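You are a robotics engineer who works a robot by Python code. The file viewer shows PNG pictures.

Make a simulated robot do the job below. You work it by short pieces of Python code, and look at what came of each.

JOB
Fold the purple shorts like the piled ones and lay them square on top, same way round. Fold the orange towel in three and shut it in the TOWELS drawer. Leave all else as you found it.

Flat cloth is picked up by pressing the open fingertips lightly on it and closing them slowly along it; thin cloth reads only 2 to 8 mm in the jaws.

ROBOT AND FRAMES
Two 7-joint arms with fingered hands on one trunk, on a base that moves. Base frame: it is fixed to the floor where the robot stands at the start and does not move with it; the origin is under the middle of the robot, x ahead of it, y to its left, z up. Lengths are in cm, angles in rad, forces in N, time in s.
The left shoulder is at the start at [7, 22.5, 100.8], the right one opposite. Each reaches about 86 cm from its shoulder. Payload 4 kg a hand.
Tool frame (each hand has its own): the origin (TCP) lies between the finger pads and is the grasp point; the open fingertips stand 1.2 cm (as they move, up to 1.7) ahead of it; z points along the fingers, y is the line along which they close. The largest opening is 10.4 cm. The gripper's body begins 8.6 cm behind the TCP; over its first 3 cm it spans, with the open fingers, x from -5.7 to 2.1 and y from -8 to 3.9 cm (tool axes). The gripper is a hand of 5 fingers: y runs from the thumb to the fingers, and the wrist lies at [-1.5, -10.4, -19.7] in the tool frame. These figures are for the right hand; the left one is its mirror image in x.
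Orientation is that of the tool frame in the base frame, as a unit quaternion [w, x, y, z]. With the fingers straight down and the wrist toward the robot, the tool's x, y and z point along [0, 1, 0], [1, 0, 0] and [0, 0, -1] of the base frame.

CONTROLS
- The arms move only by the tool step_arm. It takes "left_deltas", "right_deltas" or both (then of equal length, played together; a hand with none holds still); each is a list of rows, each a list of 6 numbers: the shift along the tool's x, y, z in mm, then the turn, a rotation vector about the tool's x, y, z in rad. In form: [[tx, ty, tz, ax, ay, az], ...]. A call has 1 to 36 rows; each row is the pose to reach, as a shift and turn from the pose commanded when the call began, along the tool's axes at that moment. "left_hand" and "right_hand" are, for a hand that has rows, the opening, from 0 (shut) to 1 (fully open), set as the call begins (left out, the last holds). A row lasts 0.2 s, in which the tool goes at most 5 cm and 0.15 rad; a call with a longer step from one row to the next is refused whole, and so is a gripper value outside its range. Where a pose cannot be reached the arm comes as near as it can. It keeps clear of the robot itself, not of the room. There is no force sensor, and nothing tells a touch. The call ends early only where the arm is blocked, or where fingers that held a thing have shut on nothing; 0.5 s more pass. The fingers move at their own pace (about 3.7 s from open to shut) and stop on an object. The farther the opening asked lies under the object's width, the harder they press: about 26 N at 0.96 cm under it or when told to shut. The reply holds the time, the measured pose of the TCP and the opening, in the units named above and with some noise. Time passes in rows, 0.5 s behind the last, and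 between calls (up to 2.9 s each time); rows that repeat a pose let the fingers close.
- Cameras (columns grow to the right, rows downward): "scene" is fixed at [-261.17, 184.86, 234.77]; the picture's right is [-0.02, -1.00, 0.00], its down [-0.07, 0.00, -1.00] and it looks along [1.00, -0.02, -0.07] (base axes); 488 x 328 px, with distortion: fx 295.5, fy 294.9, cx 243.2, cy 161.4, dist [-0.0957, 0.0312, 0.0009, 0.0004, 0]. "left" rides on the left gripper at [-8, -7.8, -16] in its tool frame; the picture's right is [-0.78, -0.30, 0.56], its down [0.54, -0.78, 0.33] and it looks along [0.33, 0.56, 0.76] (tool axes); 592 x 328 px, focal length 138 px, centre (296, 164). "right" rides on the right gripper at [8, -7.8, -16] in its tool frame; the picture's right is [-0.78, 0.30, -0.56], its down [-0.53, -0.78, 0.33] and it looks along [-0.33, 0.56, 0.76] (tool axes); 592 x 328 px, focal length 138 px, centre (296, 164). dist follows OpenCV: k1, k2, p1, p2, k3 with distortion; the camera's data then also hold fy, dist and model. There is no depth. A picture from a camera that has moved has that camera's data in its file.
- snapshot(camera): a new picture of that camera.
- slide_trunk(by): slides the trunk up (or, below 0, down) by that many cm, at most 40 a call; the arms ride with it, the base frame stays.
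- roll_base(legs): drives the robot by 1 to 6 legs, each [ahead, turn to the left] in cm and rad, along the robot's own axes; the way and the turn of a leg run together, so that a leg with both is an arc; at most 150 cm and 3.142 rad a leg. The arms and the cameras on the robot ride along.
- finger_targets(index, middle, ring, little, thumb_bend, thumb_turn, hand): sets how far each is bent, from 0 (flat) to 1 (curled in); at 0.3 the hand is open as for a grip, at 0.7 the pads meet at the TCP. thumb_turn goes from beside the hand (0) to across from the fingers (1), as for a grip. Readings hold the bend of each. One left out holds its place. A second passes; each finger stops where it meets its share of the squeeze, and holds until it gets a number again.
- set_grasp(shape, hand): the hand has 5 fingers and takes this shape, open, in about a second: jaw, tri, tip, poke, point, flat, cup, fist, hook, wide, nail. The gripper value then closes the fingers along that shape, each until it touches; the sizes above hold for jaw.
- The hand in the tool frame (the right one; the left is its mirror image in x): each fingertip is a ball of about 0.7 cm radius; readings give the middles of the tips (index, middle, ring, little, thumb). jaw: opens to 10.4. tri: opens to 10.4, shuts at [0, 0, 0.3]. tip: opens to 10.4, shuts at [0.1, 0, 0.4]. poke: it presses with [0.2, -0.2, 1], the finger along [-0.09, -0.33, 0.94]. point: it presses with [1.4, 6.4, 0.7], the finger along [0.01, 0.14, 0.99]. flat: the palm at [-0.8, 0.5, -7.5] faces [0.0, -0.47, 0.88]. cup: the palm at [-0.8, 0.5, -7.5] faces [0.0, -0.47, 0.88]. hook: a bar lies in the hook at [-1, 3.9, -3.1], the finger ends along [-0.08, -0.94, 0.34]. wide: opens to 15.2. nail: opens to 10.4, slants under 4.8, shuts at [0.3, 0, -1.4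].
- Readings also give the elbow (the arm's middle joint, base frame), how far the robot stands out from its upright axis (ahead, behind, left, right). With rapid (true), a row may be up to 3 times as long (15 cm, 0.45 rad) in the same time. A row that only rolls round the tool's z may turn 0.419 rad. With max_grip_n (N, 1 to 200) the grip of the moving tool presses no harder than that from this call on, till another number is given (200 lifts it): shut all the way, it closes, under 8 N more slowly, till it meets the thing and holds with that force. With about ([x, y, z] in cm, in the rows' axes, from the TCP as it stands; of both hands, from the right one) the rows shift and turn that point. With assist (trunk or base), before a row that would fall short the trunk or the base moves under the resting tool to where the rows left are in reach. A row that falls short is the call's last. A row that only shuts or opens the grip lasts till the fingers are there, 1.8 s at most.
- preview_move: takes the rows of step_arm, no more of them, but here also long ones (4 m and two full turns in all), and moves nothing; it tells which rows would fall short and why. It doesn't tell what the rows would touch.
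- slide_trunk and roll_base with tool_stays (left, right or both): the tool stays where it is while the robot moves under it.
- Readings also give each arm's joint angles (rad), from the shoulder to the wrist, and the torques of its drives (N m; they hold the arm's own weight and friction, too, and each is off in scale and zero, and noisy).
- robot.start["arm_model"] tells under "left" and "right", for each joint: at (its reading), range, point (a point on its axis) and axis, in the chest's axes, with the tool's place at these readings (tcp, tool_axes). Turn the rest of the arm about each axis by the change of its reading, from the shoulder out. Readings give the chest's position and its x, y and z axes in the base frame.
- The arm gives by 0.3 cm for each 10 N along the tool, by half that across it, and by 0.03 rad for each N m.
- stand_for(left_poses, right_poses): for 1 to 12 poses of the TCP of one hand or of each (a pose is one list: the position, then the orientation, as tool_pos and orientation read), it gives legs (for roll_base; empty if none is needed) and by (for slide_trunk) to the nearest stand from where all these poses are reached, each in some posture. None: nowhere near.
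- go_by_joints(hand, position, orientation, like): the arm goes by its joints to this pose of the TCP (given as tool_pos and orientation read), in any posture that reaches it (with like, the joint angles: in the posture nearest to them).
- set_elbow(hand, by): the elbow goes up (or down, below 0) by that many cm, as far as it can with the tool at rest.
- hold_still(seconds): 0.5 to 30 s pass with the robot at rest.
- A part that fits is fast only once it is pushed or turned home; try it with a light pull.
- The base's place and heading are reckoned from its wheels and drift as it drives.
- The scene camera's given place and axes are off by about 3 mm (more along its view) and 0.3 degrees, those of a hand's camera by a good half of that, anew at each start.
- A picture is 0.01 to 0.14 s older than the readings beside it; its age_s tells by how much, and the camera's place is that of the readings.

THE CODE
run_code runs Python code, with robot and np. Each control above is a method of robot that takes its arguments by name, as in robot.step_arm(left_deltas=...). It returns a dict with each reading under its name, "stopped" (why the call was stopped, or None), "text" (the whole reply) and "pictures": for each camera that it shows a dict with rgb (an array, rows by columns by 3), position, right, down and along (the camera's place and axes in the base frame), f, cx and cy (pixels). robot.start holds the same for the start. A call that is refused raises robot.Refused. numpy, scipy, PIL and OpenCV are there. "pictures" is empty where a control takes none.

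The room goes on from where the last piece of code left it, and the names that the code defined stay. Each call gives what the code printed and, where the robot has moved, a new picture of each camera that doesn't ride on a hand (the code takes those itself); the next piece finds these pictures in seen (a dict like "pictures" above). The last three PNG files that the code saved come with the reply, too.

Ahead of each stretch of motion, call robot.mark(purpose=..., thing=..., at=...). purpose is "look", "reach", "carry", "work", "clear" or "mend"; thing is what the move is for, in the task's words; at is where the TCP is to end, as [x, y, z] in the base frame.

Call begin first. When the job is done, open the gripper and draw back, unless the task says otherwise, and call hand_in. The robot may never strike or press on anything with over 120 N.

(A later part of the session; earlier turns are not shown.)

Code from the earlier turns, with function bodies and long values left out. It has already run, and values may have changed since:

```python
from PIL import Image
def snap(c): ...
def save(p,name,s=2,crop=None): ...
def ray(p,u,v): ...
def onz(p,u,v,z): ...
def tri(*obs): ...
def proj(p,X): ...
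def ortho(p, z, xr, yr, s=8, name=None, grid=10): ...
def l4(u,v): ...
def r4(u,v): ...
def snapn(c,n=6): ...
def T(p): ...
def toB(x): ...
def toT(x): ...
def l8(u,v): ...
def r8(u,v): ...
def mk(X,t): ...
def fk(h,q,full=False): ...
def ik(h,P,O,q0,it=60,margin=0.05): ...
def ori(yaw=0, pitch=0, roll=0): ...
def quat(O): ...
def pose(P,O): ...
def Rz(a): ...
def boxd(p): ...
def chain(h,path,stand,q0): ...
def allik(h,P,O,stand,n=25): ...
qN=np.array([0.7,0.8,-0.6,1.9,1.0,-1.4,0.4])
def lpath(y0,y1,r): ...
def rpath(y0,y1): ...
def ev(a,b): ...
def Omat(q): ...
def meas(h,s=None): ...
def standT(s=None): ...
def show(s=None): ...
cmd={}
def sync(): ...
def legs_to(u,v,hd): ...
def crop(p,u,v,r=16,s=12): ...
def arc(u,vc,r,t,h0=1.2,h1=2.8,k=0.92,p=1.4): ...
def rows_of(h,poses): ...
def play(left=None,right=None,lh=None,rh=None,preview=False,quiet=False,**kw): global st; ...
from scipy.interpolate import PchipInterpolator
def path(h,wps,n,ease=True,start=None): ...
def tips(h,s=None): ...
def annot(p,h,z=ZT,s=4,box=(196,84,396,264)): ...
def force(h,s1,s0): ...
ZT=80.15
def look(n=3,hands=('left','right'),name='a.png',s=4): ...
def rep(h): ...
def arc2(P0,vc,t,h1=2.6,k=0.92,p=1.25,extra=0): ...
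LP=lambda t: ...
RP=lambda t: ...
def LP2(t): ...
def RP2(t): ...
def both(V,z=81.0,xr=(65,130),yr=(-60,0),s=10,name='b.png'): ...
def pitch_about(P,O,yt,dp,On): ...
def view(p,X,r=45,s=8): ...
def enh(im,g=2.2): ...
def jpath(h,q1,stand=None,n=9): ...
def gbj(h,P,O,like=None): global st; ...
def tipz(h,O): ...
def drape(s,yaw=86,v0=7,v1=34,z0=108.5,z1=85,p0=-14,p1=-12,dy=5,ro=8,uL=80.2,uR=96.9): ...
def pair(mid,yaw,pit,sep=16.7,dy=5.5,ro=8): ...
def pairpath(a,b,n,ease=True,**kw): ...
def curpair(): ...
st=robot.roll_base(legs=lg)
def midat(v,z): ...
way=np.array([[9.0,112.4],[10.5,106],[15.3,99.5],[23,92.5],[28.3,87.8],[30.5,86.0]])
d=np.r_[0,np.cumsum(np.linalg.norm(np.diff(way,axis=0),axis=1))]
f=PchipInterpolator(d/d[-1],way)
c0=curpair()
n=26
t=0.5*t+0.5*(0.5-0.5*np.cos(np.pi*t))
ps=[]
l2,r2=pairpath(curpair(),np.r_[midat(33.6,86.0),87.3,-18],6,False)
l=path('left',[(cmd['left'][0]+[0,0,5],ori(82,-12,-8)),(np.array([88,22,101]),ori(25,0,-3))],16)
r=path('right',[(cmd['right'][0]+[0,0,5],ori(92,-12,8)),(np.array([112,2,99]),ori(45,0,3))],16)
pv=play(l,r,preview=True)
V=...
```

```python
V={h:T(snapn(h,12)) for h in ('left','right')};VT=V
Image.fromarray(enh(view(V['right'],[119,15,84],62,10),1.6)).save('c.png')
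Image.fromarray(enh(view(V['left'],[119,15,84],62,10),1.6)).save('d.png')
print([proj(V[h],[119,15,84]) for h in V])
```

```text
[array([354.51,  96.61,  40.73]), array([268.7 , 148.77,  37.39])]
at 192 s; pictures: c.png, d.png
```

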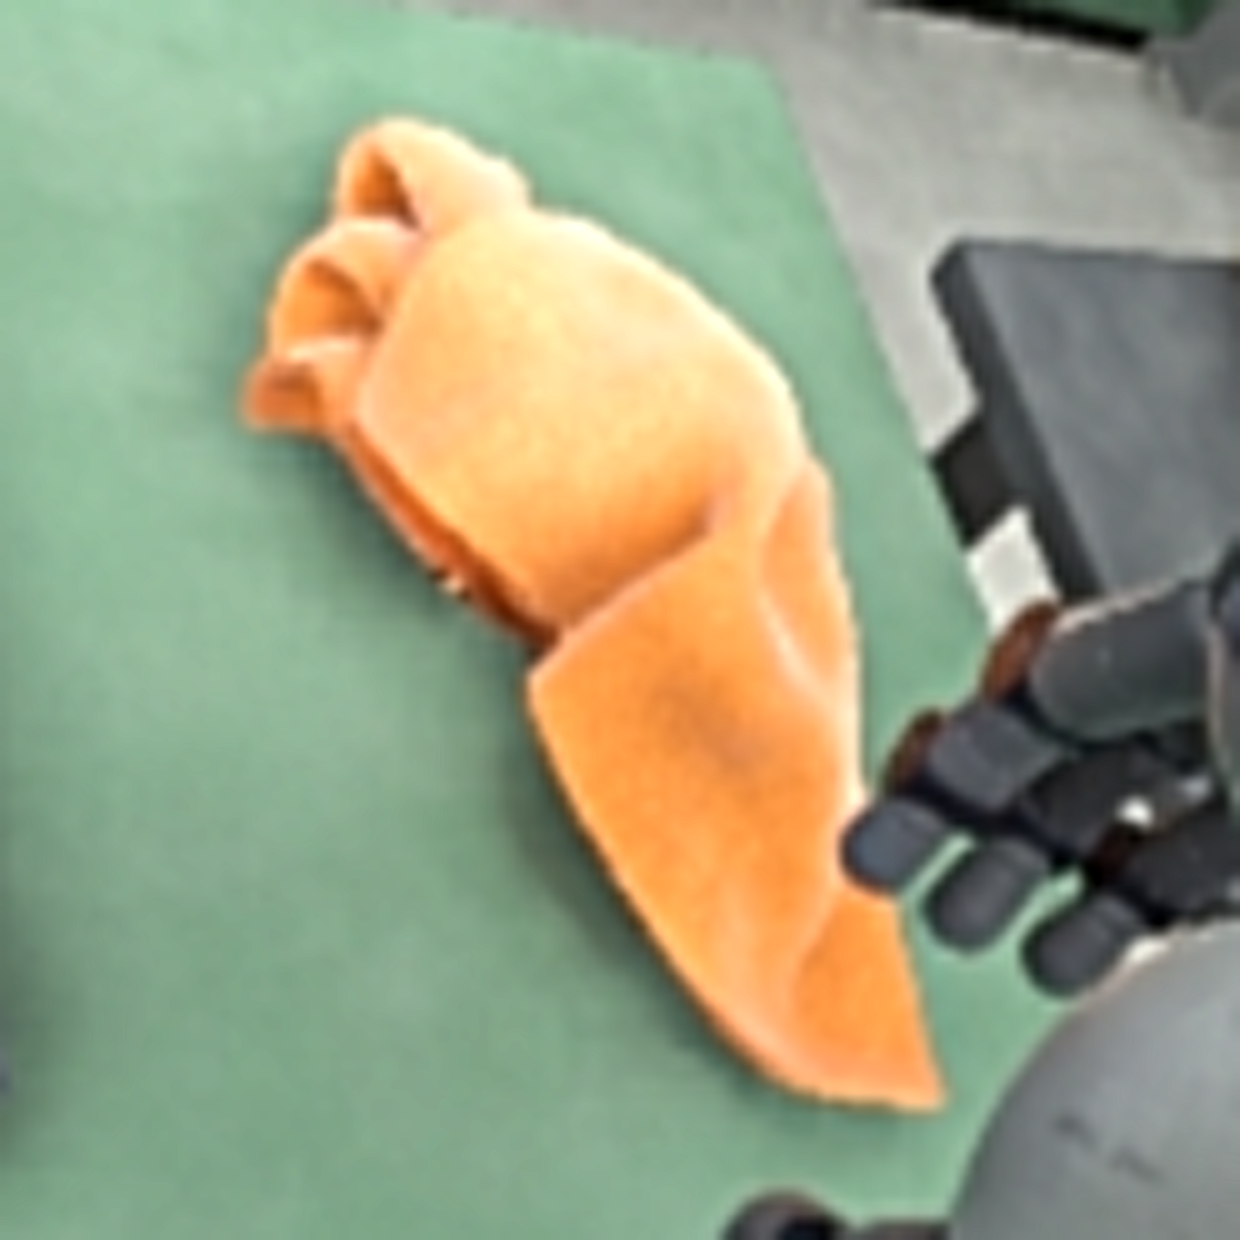

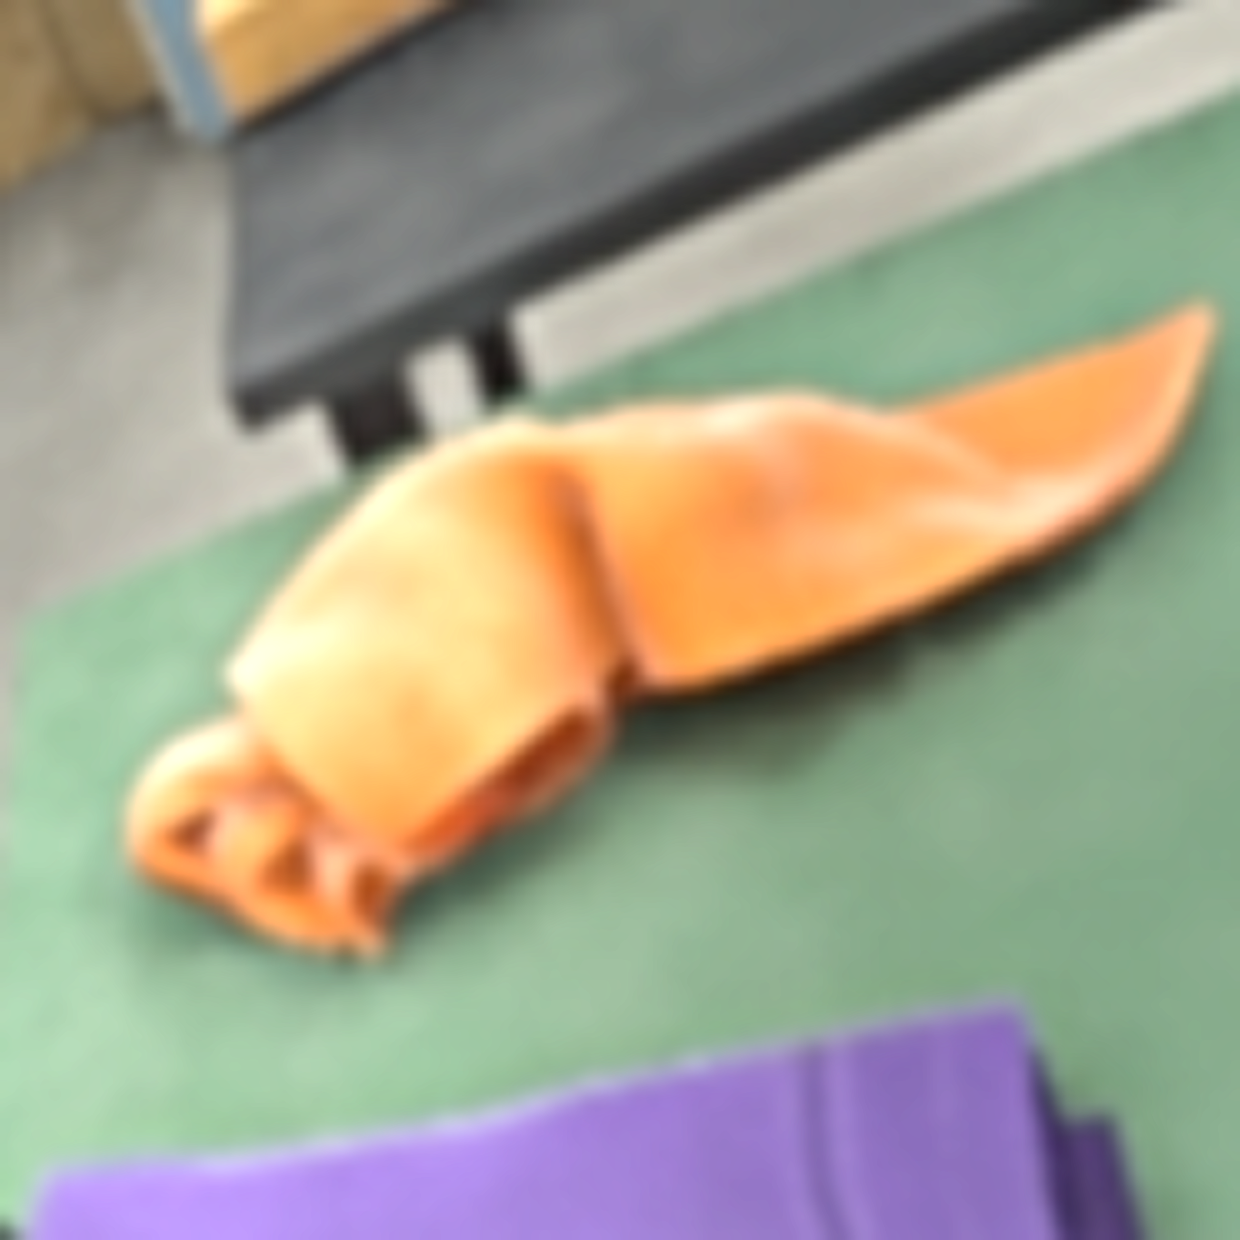

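```python
def vp(p,X,r,s,x,y):
    u,v,_=proj(p,X);return (p,u+(x+.5)/s-r,v+(y+.5)/s-r)
X0=[119,15,84]
for n,a,b in [('tip',(1212,303),(942,1106)),('bend',(1150,480),(790,1085)),('pleat corner',(665,692),(528,685)),('corner2',(395,858),(358,412)),('loop',(590,700),(540,625)),('small tip',(378,955),(245,420)),('pleat top',(570,470),(715,530)),('left loop',(130,830),(375,125)),('ridge',(790,395),(830,690))]:
    print(n,tri(vp(V['left'],X0,62,10,*a),vp(V['right'],X0,62,10,*b)))
```

```text
tip (array([124.88,  -0.19,  81.69]), [0.14, 0.14])
bend (array([121.22,   1.82,  80.11]), [0.01, 0.01])
pleat corner (array([116.35,  14.  ,  83.2 ]), [0.16, 0.16])
corner2 (array([114.42,  22.53,  82.34]), [0.17, 0.17])
loop (array([117.66,  16.04,  82.42]), [0.23, 0.23])
small tip (array([112.11,  23.62,  80.59]), [0.05, 0.05])
pleat top (array([119.99,  15.26,  88.55]), [0.16, 0.16])
left loop (array([116.96,  30.82,  84.36]), [0.15, 0.15])
ridge (array([121.68,  10.36,  87.42]), [0.56, 0.56])
at 192 s; pictures: none, as the robot has not moved
```

```python
OT=ori(22,0,3)
r=path('right',[(np.array([120,2,92]),ori(28,0,3)),(np.array([123,2.8,85.5]),OT)],10)
pv=play(right=r,preview=True)
if 'every row' in pv['text']:
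    play(right=r,rh=0.55);V2=look(n=5,hands=('right',),s=6)
    Image.fromarray(np.hstack([enh(ortho(p,80.6,(112,132),(-6,14),30,grid=5),1.6) for p in (VT['right'],V2['right'])])).save('b.png');print(V2['right']['position'],tips('right'))
```

```text
every row is in reach
right fingertips at the last pose, as now bent (base frame): [[121.2, -32.8, 85.1], [121.3, -34.5, 85.0], [121.4, -36.2, 85.2], [121.8, -37.7, 86.5], [115.3, -33.9, 85.2]]
t 194.9 stopped None stand [ 47.2  -7.9  47.6 122.9]
left [ 88.01  21.98 100.99] y [ 0.91  0.42 -0.  ] z [ 0.02 -0.05 -1.  ] w 4.48 q [ 1.74  0.18 -1.82  1.82  1.03 -1.11  1.46] elb [ 54.  39. 128.]
right [122.98   2.79  85.41] y [ 0.93  0.38 -0.  ] z [-0.02  0.05 -1.  ] w 5.63 q [ 1.02  1.19 -1.38  1.44  0.86 -0.76  1.04] elb [ 99. -28. 116.]
[113.12   6.52 101.82] [[125.94   4.64  85.06]
 [126.7    3.18  84.96]
 [127.35   1.56  85.18]
 [128.17   0.22  86.34]
 [119.58   1.44  85.15]]
at 195 s; pictures: scene, a.png, b.png
```

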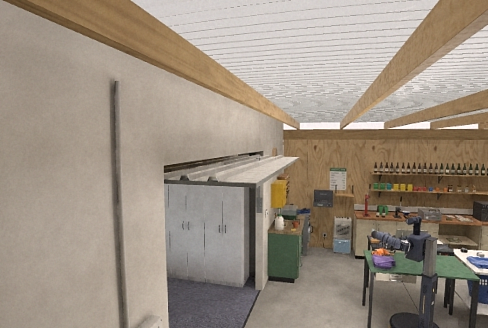

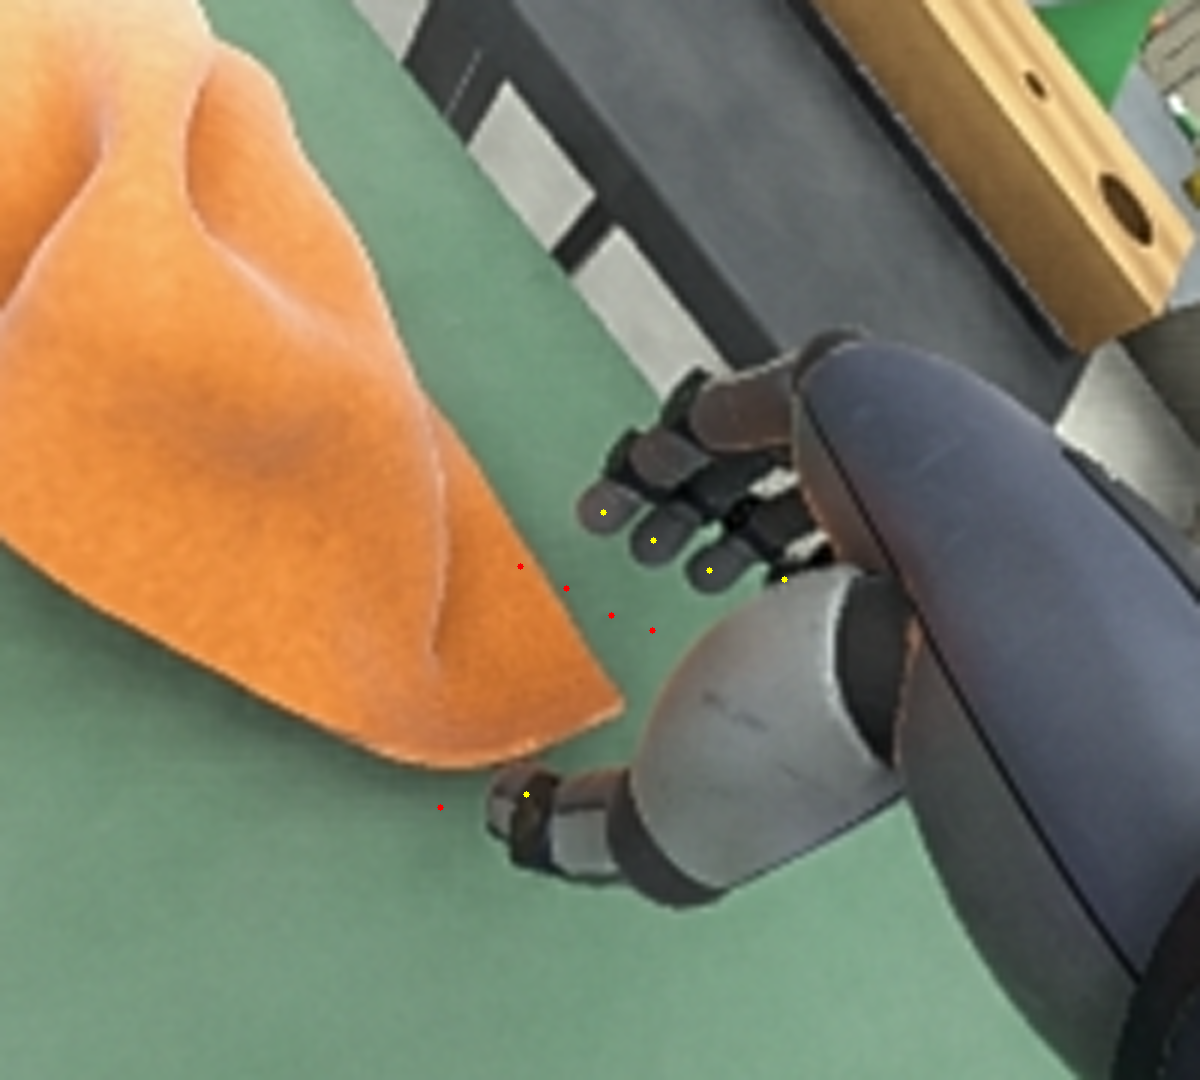

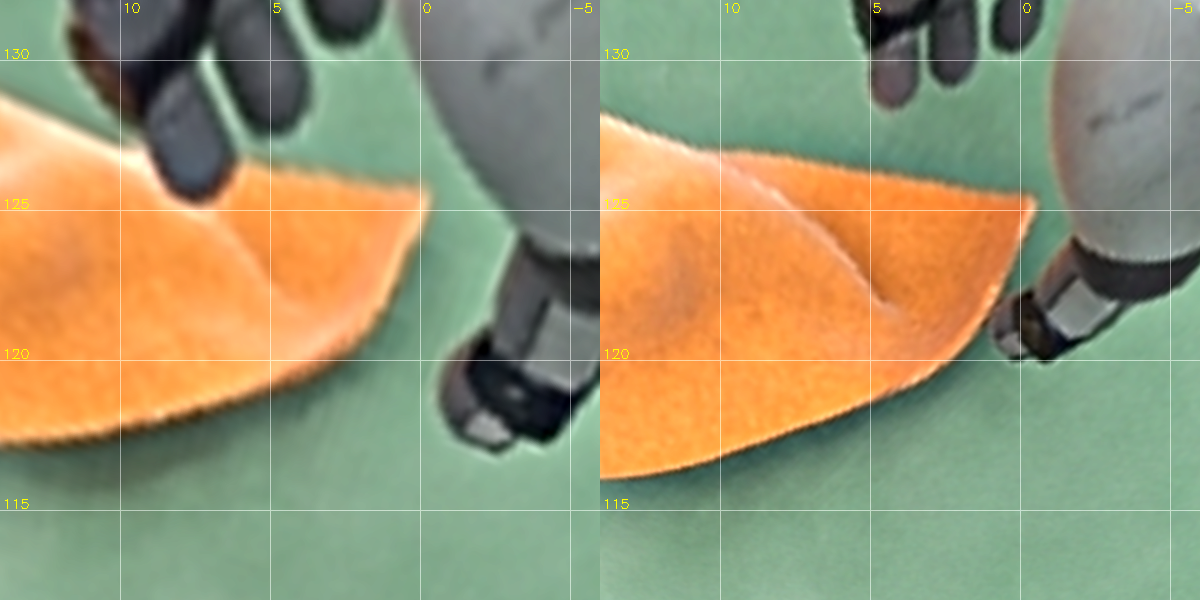

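```python
OT=ori(3,1.5,2)
r=path('right',[(np.array([124.8,2.5,83.5]),OT)],5);pv=play(right=r,preview=True)
play(right=r,rh=0.39,quiet=True);s_free=st
play(right=path('right',[(np.array([124.8,2.5,81.25]),OT)],4),quiet=True);rep('right')
ia=annot(T(snapn('right',2)),'right',ZT)
play(right=[cmd['right']]*8,rh=0,quiet=True);rep('right')
ib=annot(T(snapn('right',2)),'right',ZT);Image.fromarray(np.hstack([ia,ib])).save('a.png');show()
```

```text
every row is in reach
right fingertips at the last pose, as now bent (base frame): [[123.5, -34.7, 83.2], [123.2, -36.4, 83.1], [122.8, -38.1, 83.4], [122.5, -39.6, 84.6], [116.5, -33.6, 83.1]]
right w 3.81 err [-0.02  0.01  0.26] F [0.71 0.21 3.26] tips [[127.42, 3.27, 81.19], [127.59, 1.62, 81.09], [127.82, -0.13, 81.4], [121.98, 2.35, 81.13]]
right w 0.0 err [-0.    0.1   0.34] F [1.81 1.71 3.56] tips [[125.1, 3.19, 81.23], [125.17, 1.3, 81.15], [124.92, -0.21, 81.54], [123.6, 2.54, 81.14]]
t 200.8 stopped None stand [ 47.2  -7.9  47.6 122.9]
left [ 87.91  21.98 101.03] y [ 0.91  0.42 -0.  ] z [ 0.02 -0.05 -1.  ] w 4.48 q [ 1.74  0.18 -1.82  1.82  1.03 -1.11  1.46] elb [ 54.  39. 128.]
right [124.8    2.6   81.59] y [1.   0.05 0.03] z [ 0.03  0.04 -1.  ] w 0.0 q [ 0.95  1.05 -1.35  1.31  0.63 -0.93  1.43] elb [100. -25. 113.]
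at 201 s; pictures: scene, a.png
```

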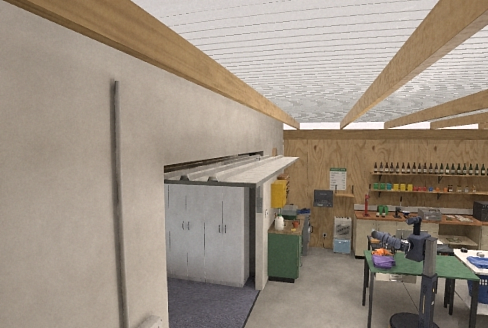

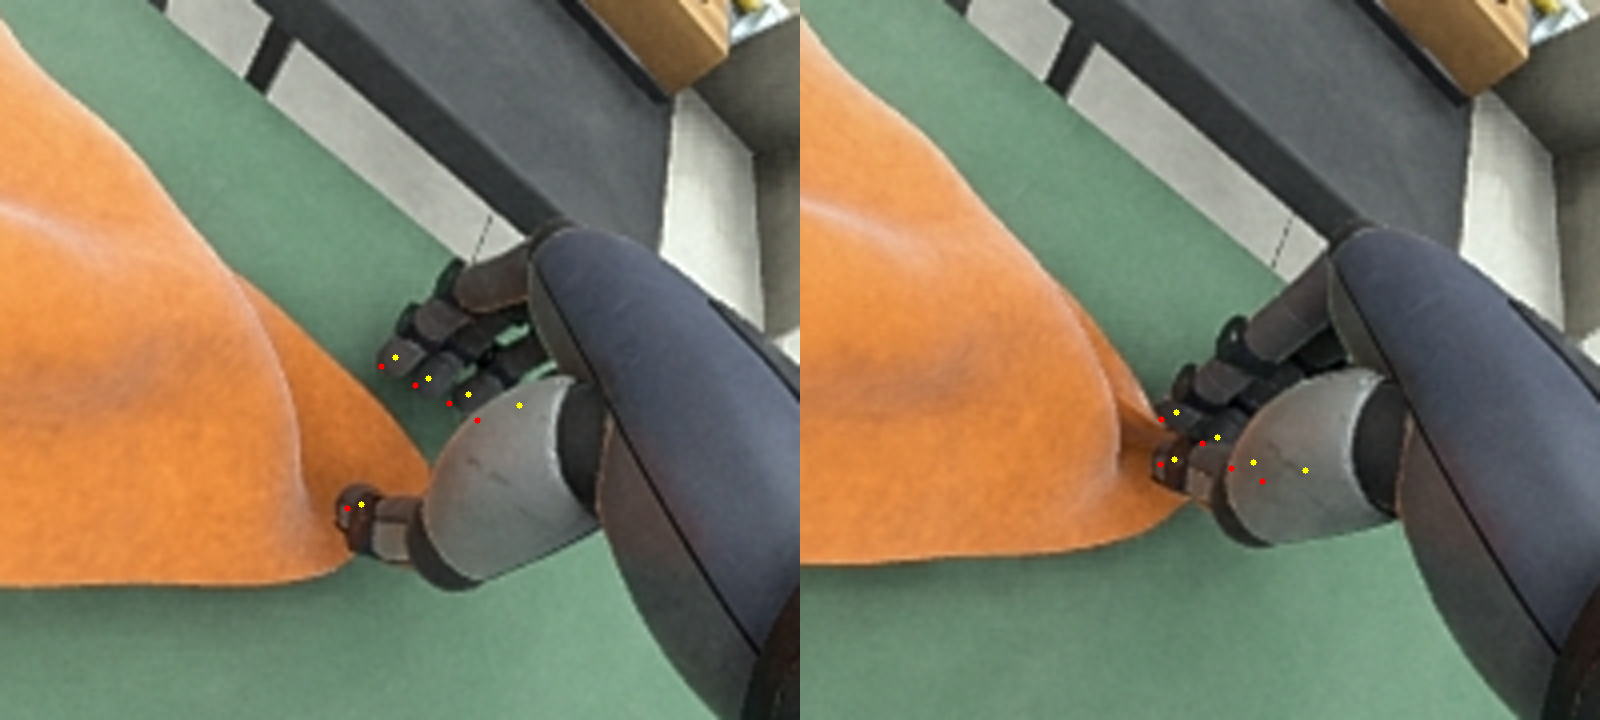

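```python
robot.mark(purpose="carry",thing="orange towel",at=list(toB([122,1,92])))
play(right=path('right',[(np.array([124.3,2.8,85]),OT),(np.array([122,1,92]),ori(10,0,2))],8));print(st['right_fingertips'])
V=look(n=3)
```

```text
t 202.8 stopped None stand [ 47.2  -7.9  47.6 122.9]
left [ 87.99  21.99 101.  ] y [ 0.91  0.42 -0.  ] z [ 0.02 -0.05 -1.  ] w 4.48 q [ 1.74  0.18 -1.82  1.82  1.03 -1.11  1.46] elb [ 54.  39. 128.]
right [121.98   0.98  91.96] y [ 0.98  0.18 -0.  ] z [-0.01  0.03 -1.  ] w 0.0 q [ 1.09  1.26 -1.31  1.62  0.82 -1.06  1.24] elb [ 99. -30. 118.]
[[0.74, 0.32, 0.32], [-1.21, 0.05, 0.31], [-2.81, -0.02, -0.05], [-4.31, 0.21, -1.18], [0.22, -1.1, 0.25]]
at 203 s; pictures: scene, a.png
```

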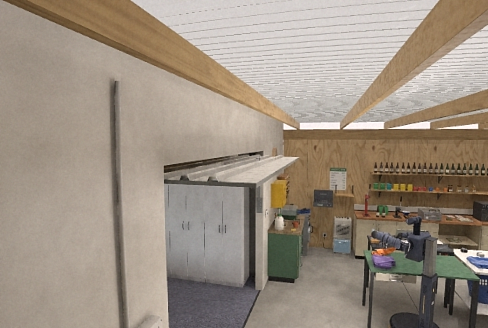

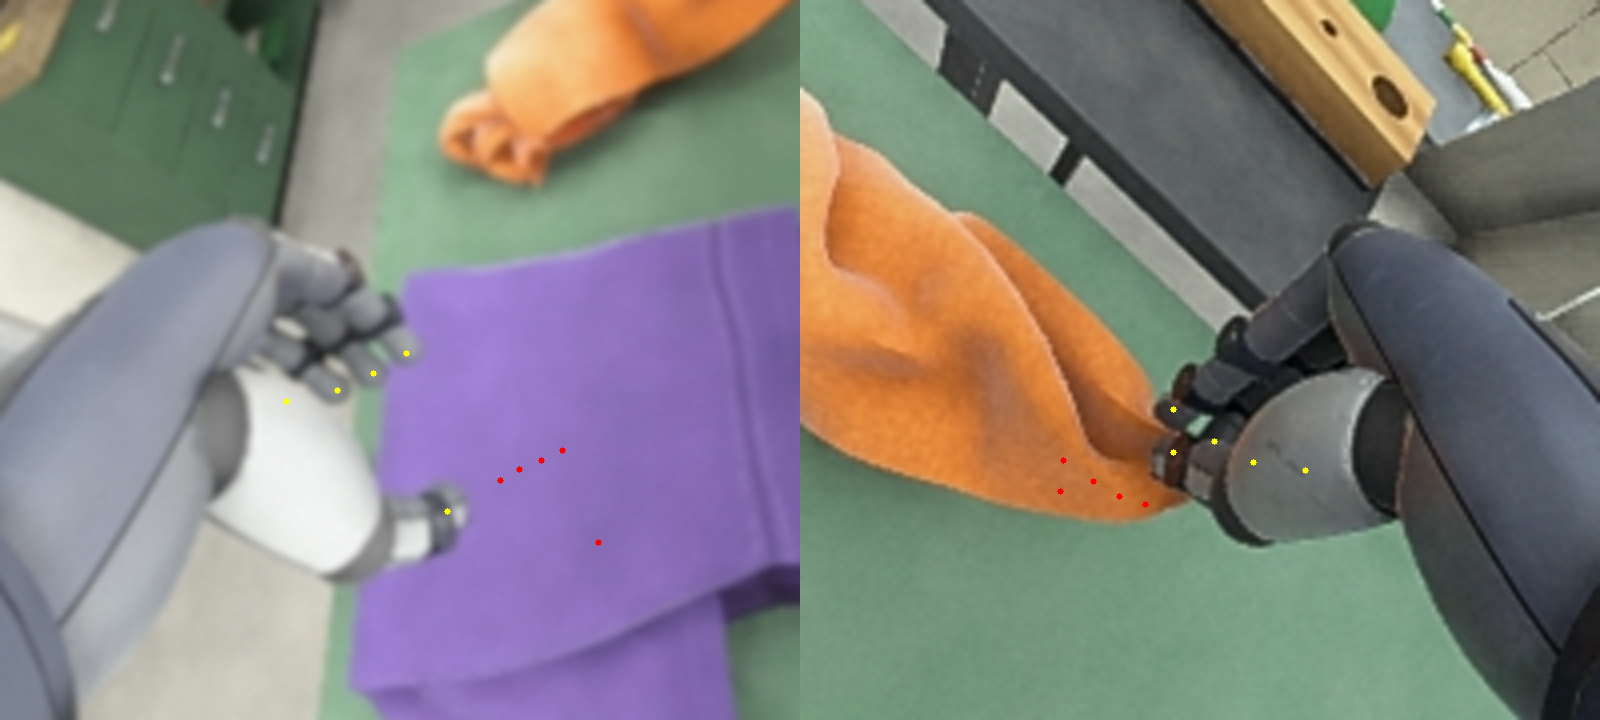

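```python
robot.mark(purpose="carry",thing="orange towel",at=list(toB([108,-50,103])))
r=path('right',[(np.array([121,-1,103]),ori(25,5,2))],7);pv=play(right=r,preview=True)
play(right=r,quiet=True)
st=robot.roll_base(legs=[[0,-0.72]]);sync();show()
V=look(n=2);save(V['left'],'l.png');save(V['right'],'r.png')
```

```text
every row is in reach
right fingertips at the last pose, as now bent (base frame): [[115.5, -35.9, 102.6], [115.6, -37.9, 102.7], [115.6, -39.5, 102.9], [116.0, -41.0, 104.1], [114.2, -36.7, 102.6]]
t 207.3 stopped None stand [ 47.1  -7.6   7.3 122.9]
left [ 97.52 -11.32 100.94] y [ 0.96 -0.27 -0.  ] z [-0.01 -0.05 -1.  ] w 4.48 q [ 1.74  0.18 -1.82  1.82  1.03 -1.11  1.46] elb [ 83.  24. 128.]
right [107.67 -50.16 102.98] y [ 0.96 -0.27  0.09] z [ 0.09  0.01 -1.  ] w 0.0 q [ 1.18  1.47 -1.19  1.8   1.02 -1.02  0.87] elb [ 67. -61. 122.]
at 207 s; pictures: scene, a.png, l.png, r.png
```

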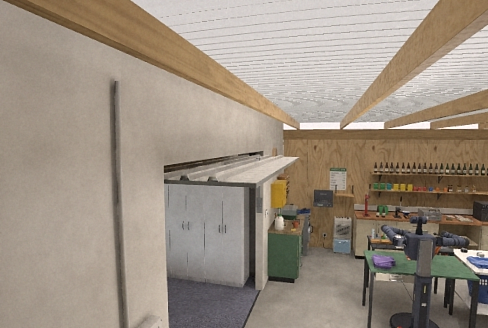

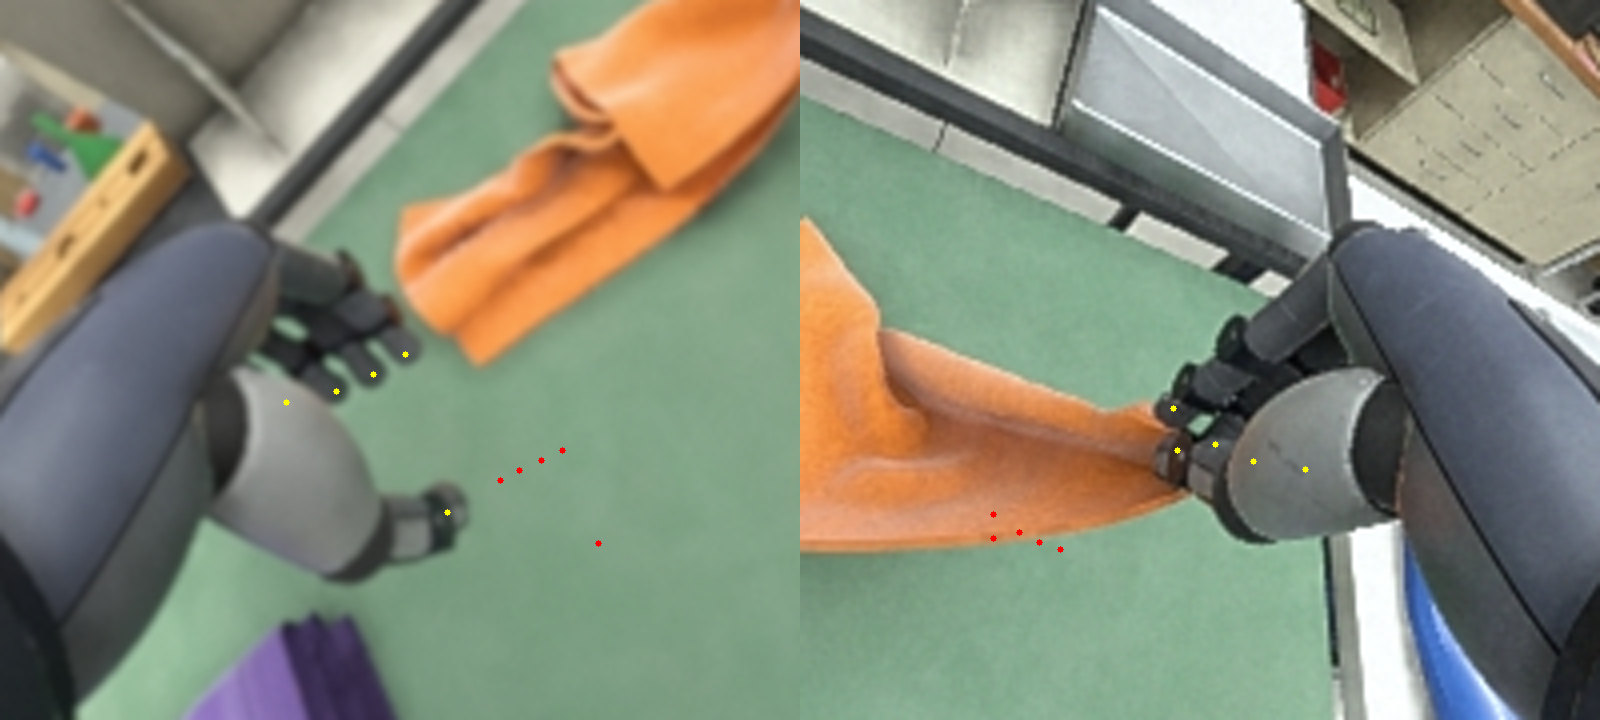

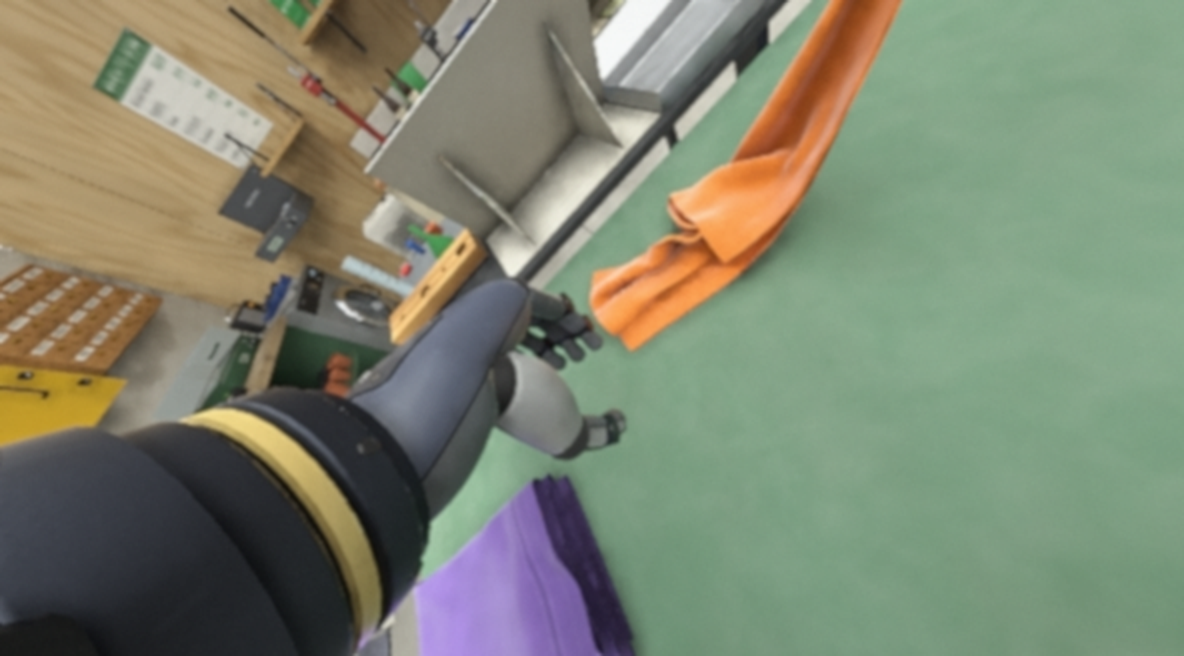

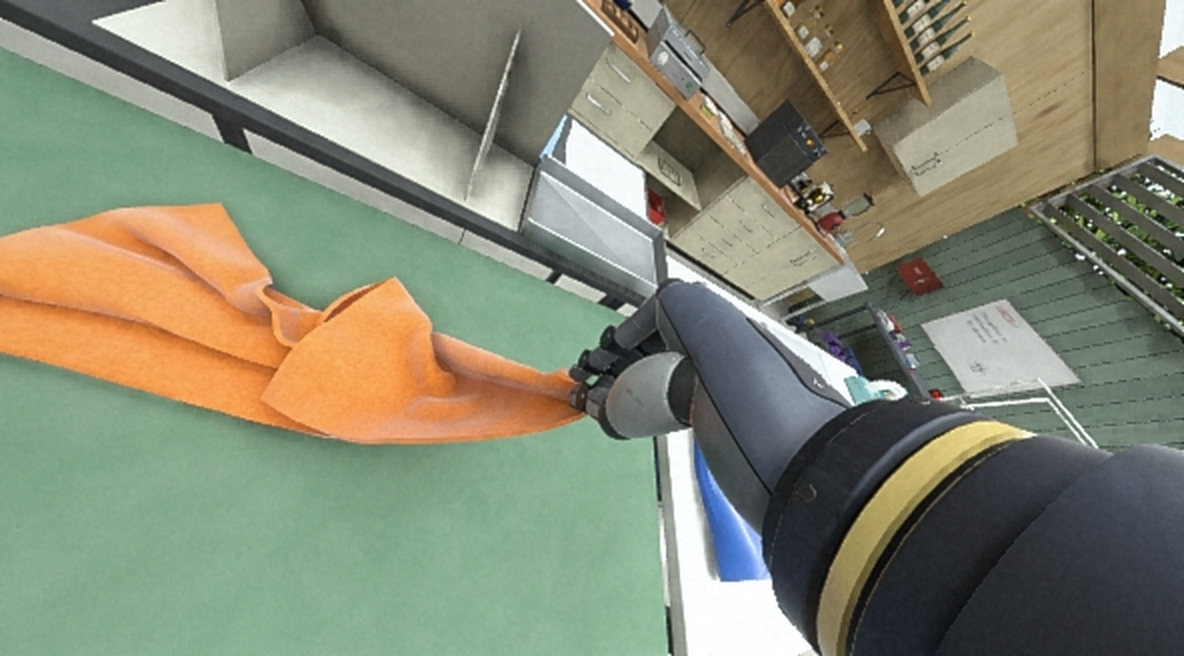

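```python
V={h:T(snapn(h,6)) for h in ('left','right')}
def p2(h,x,y): return (V[h],(x+.5)/2-.5,(y+.5)/2-.5)
print(tri(p2('left',722,263),p2('right',261,400)),tri(p2('left',594,272),p2('right',221,204)),tri(p2('left',670,194),p2('right',395,277)))
print(onz(*p2('left',631,352),80.4))
both(V,81,(95,135),(-55,5),12)
Image.fromarray(enh(view(V['right'],[116,-25,83],90,6),1.8)).save('c.png')
Image.fromarray(enh(view(V['left'],[116,-25,83],70,8),1.8)).save('d.png')
```

```text
(array([107.22, -29.48,  82.98]), [0.22, 0.22]) (array([126.46, -16.88,  80.59]), [0.02, 0.02]) (array([122.53, -34.19,  84.06]), [0.02, 0.02])
[108.81 -12.09  80.4 ]
at 207 s; pictures: b.png, c.png, d.png
```

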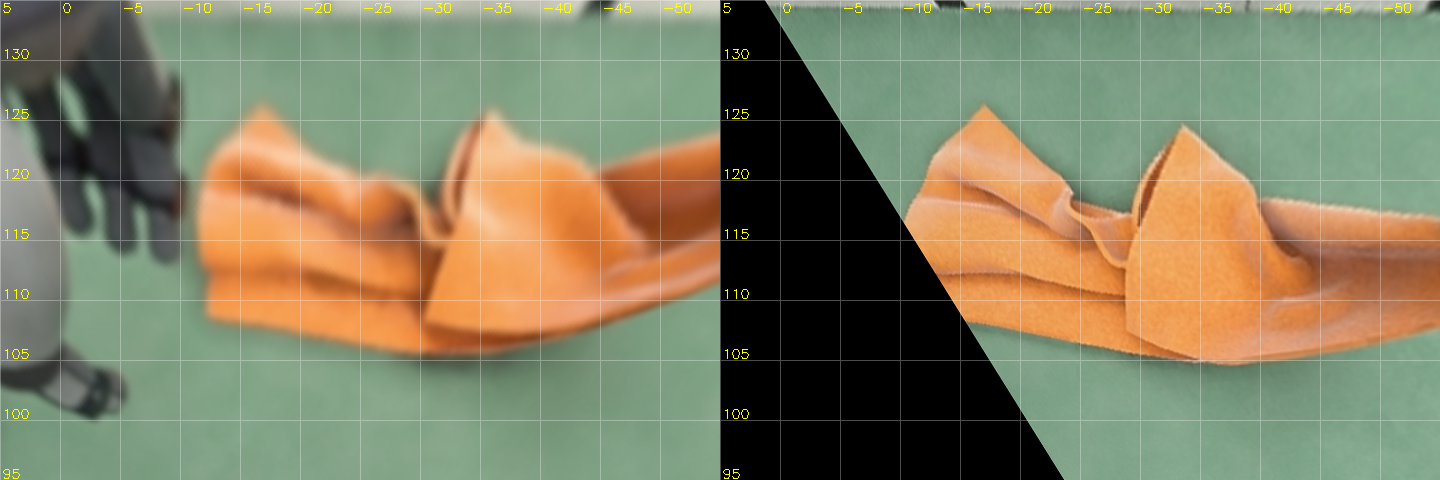

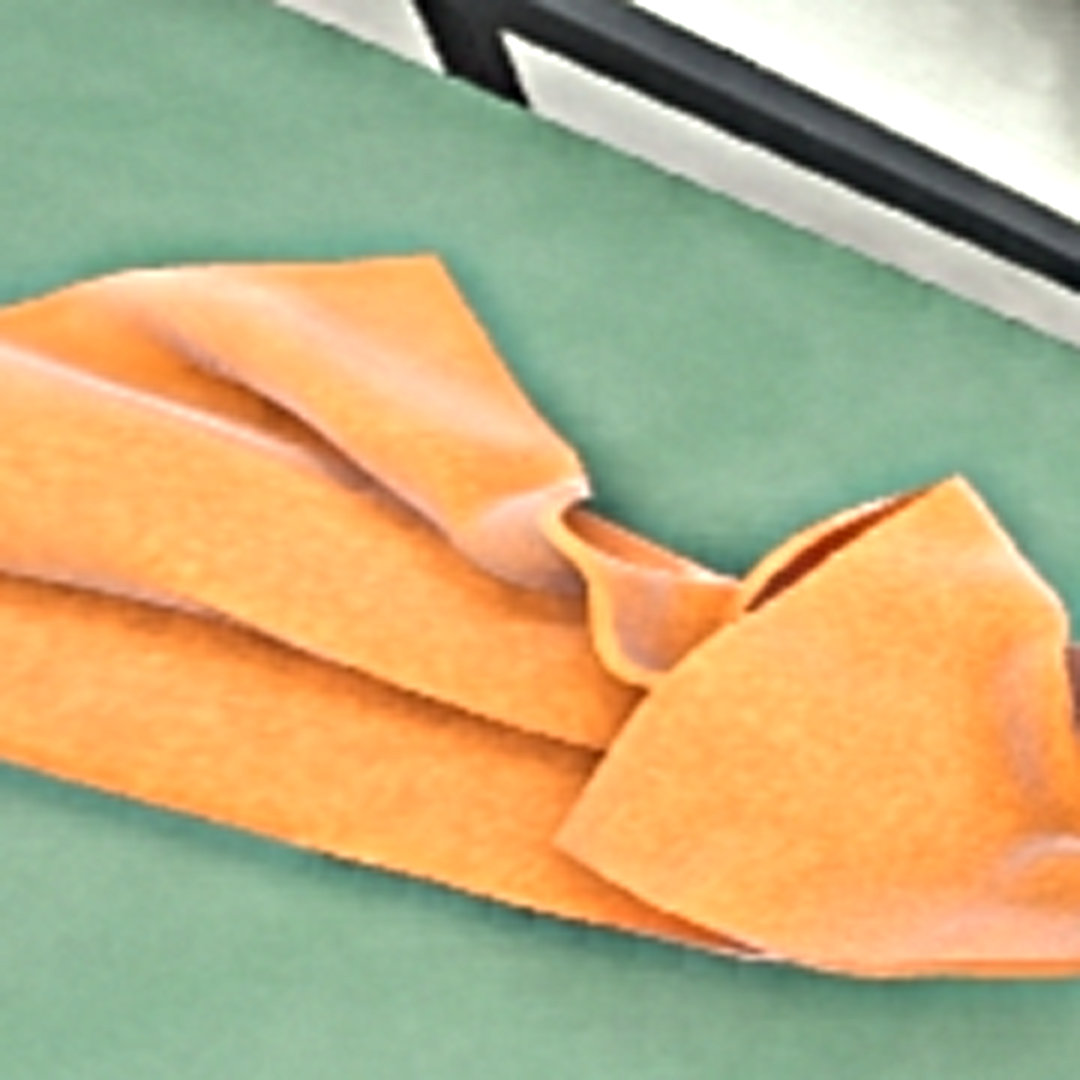

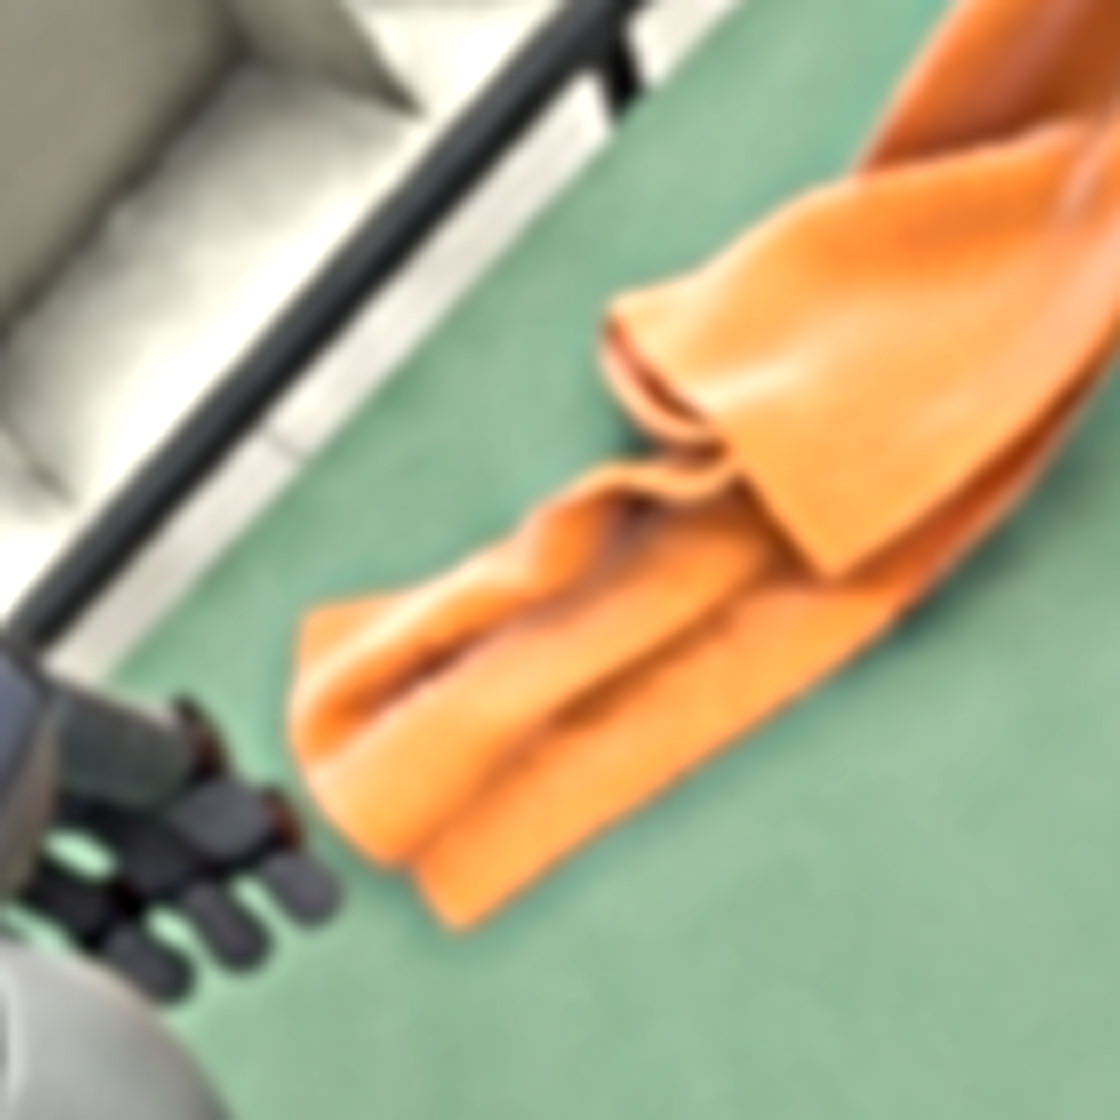

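```python
robot.mark(purpose="reach",thing="orange towel",at=list(toB([109,-32,83.5])))
s0=standT()
for hd in (-12,-20):
    for o in chain('left',[([109,-32,83.5],ori(-20,22,-3))],(s0[0],s0[1],hd,s0[3]),qN)+chain('right',[cmd['right']],(s0[0],s0[1],hd,s0[3]),st['right_joint angles']): print(hd,o['q'],round(o['ep'],1),round(o['reach']),round(o['elb']))
st=robot.roll_base(legs=[[0,-0.44]],tool_stays='right');sync();show()
V=look(n=4);Image.fromarray(np.hstack([enh(view(V[h],[108,-31,83],35,10),1.6) for h in V])).save('c.png');print([V[h]['position'] for h in V])
```

```text
-12 [ 0.7  -0.11 -0.97  1.09 -0.3  -0.88  1.05] 0.0 57 99
-12 [ 1.29  0.85 -1.19  1.5   0.93 -1.13  0.73] 0.0 50 117
-20 [ 0.63  0.06 -0.9   1.27 -0.3  -0.96  1.07] 0.0 54 97
-20 [ 1.34  0.61 -1.22  1.34  0.93 -1.12  0.67] 0.0 53 117
t 211.8 stopped None stand [ 47.4  -7.4 -17.5 122.9]
left [ 91.32 -31.96 100.93] y [ 0.77 -0.64 -0.  ] z [-0.04 -0.04 -1.  ] w 4.48 q [ 1.73  0.18 -1.81  1.81  1.03 -1.13  1.45] elb [ 93.   6. 128.]
right [108.05 -49.71 102.96] y [ 0.96 -0.26  0.09] z [ 0.09  0.01 -1.  ] w 0.0 q [ 1.32  0.69 -1.21  1.41  0.93 -1.13  0.7 ] elb [ 66. -58. 117.]
[array([ 80.81, -32.55, 117.35]), array([101.17, -40.09, 118.47])]
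at 212 s; pictures: scene, a.png, c.png
```

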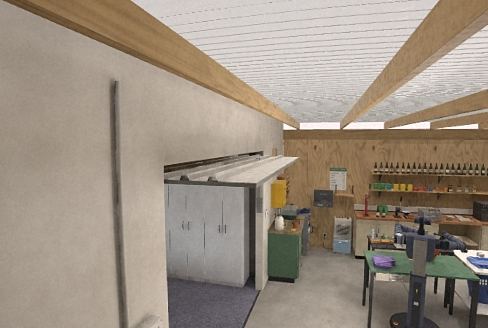

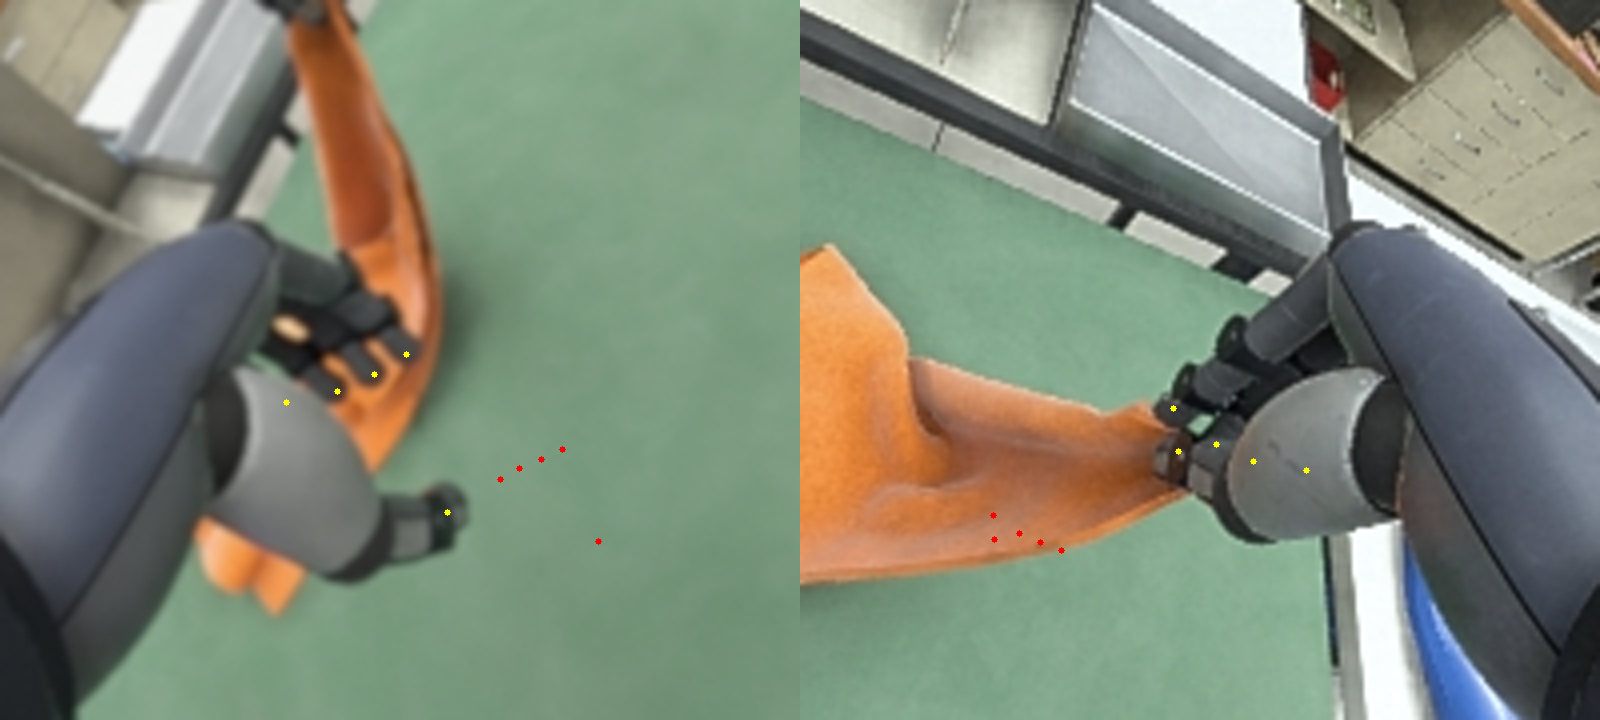

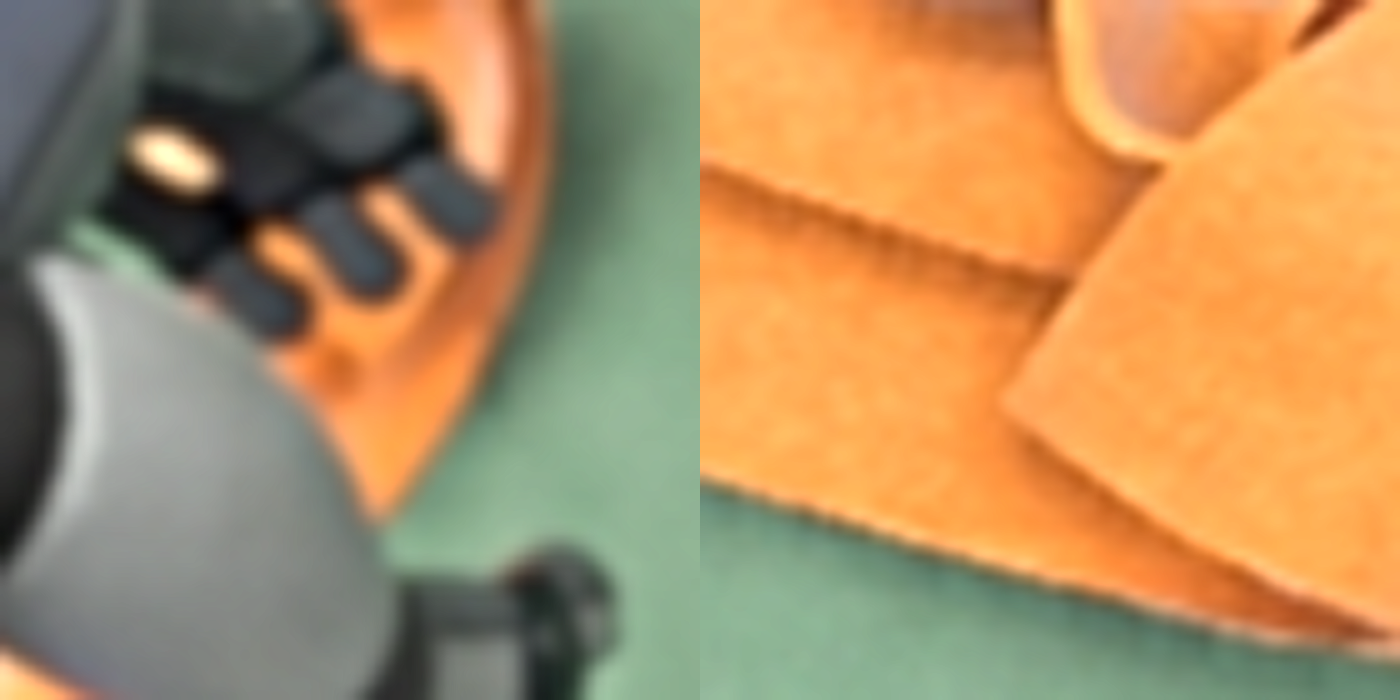

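```python
OB=ori(-20,22,-3)
l=path('left',[(np.array([100,-30,94]),ori(-28,12,-3)),(np.array([105.5,-30.3,88]),OB)],10)
pv=play(l,preview=True)
if 'every row' in pv['text']:
    play(l,lh=0.45);V=look(n=4);Image.fromarray(np.hstack([enh(view(V[h],[108,-31,83],35,10),1.6) for h in V])).save('c.png');print(tips('left'))
```

```text
every row is in reach
left fingertips at the last pose, as now bent (base frame): [[93.7, -62.3, 88.8], [94.8, -61.0, 88.7], [95.7, -59.7, 88.9], [96.4, -58.2, 90.1], [89.7, -58.5, 86.6]]
t 214.4 stopped None stand [ 47.4  -7.4 -17.5 122.9]
left [105.5  -30.3   88.02] y [ 0.87 -0.32  0.37] z [ 0.33 -0.17 -0.93] w 4.65 q [ 1.4   0.16 -2.    1.51  0.26 -1.15  1.93] elb [ 93.   6. 116.]
right [108.07 -49.69 102.95] y [ 0.96 -0.26  0.09] z [ 0.09  0.01 -1.  ] w 0.0 q [ 1.32  0.69 -1.21  1.41  0.93 -1.12  0.7 ] elb [ 66. -58. 117.]
[[108.04 -31.82  88.79]
 [108.64 -30.3   88.72]
 [109.17 -28.85  88.97]
 [109.43 -27.12  90.14]
 [102.87 -29.34  86.64]]
at 214 s; pictures: scene, a.png, c.png
```

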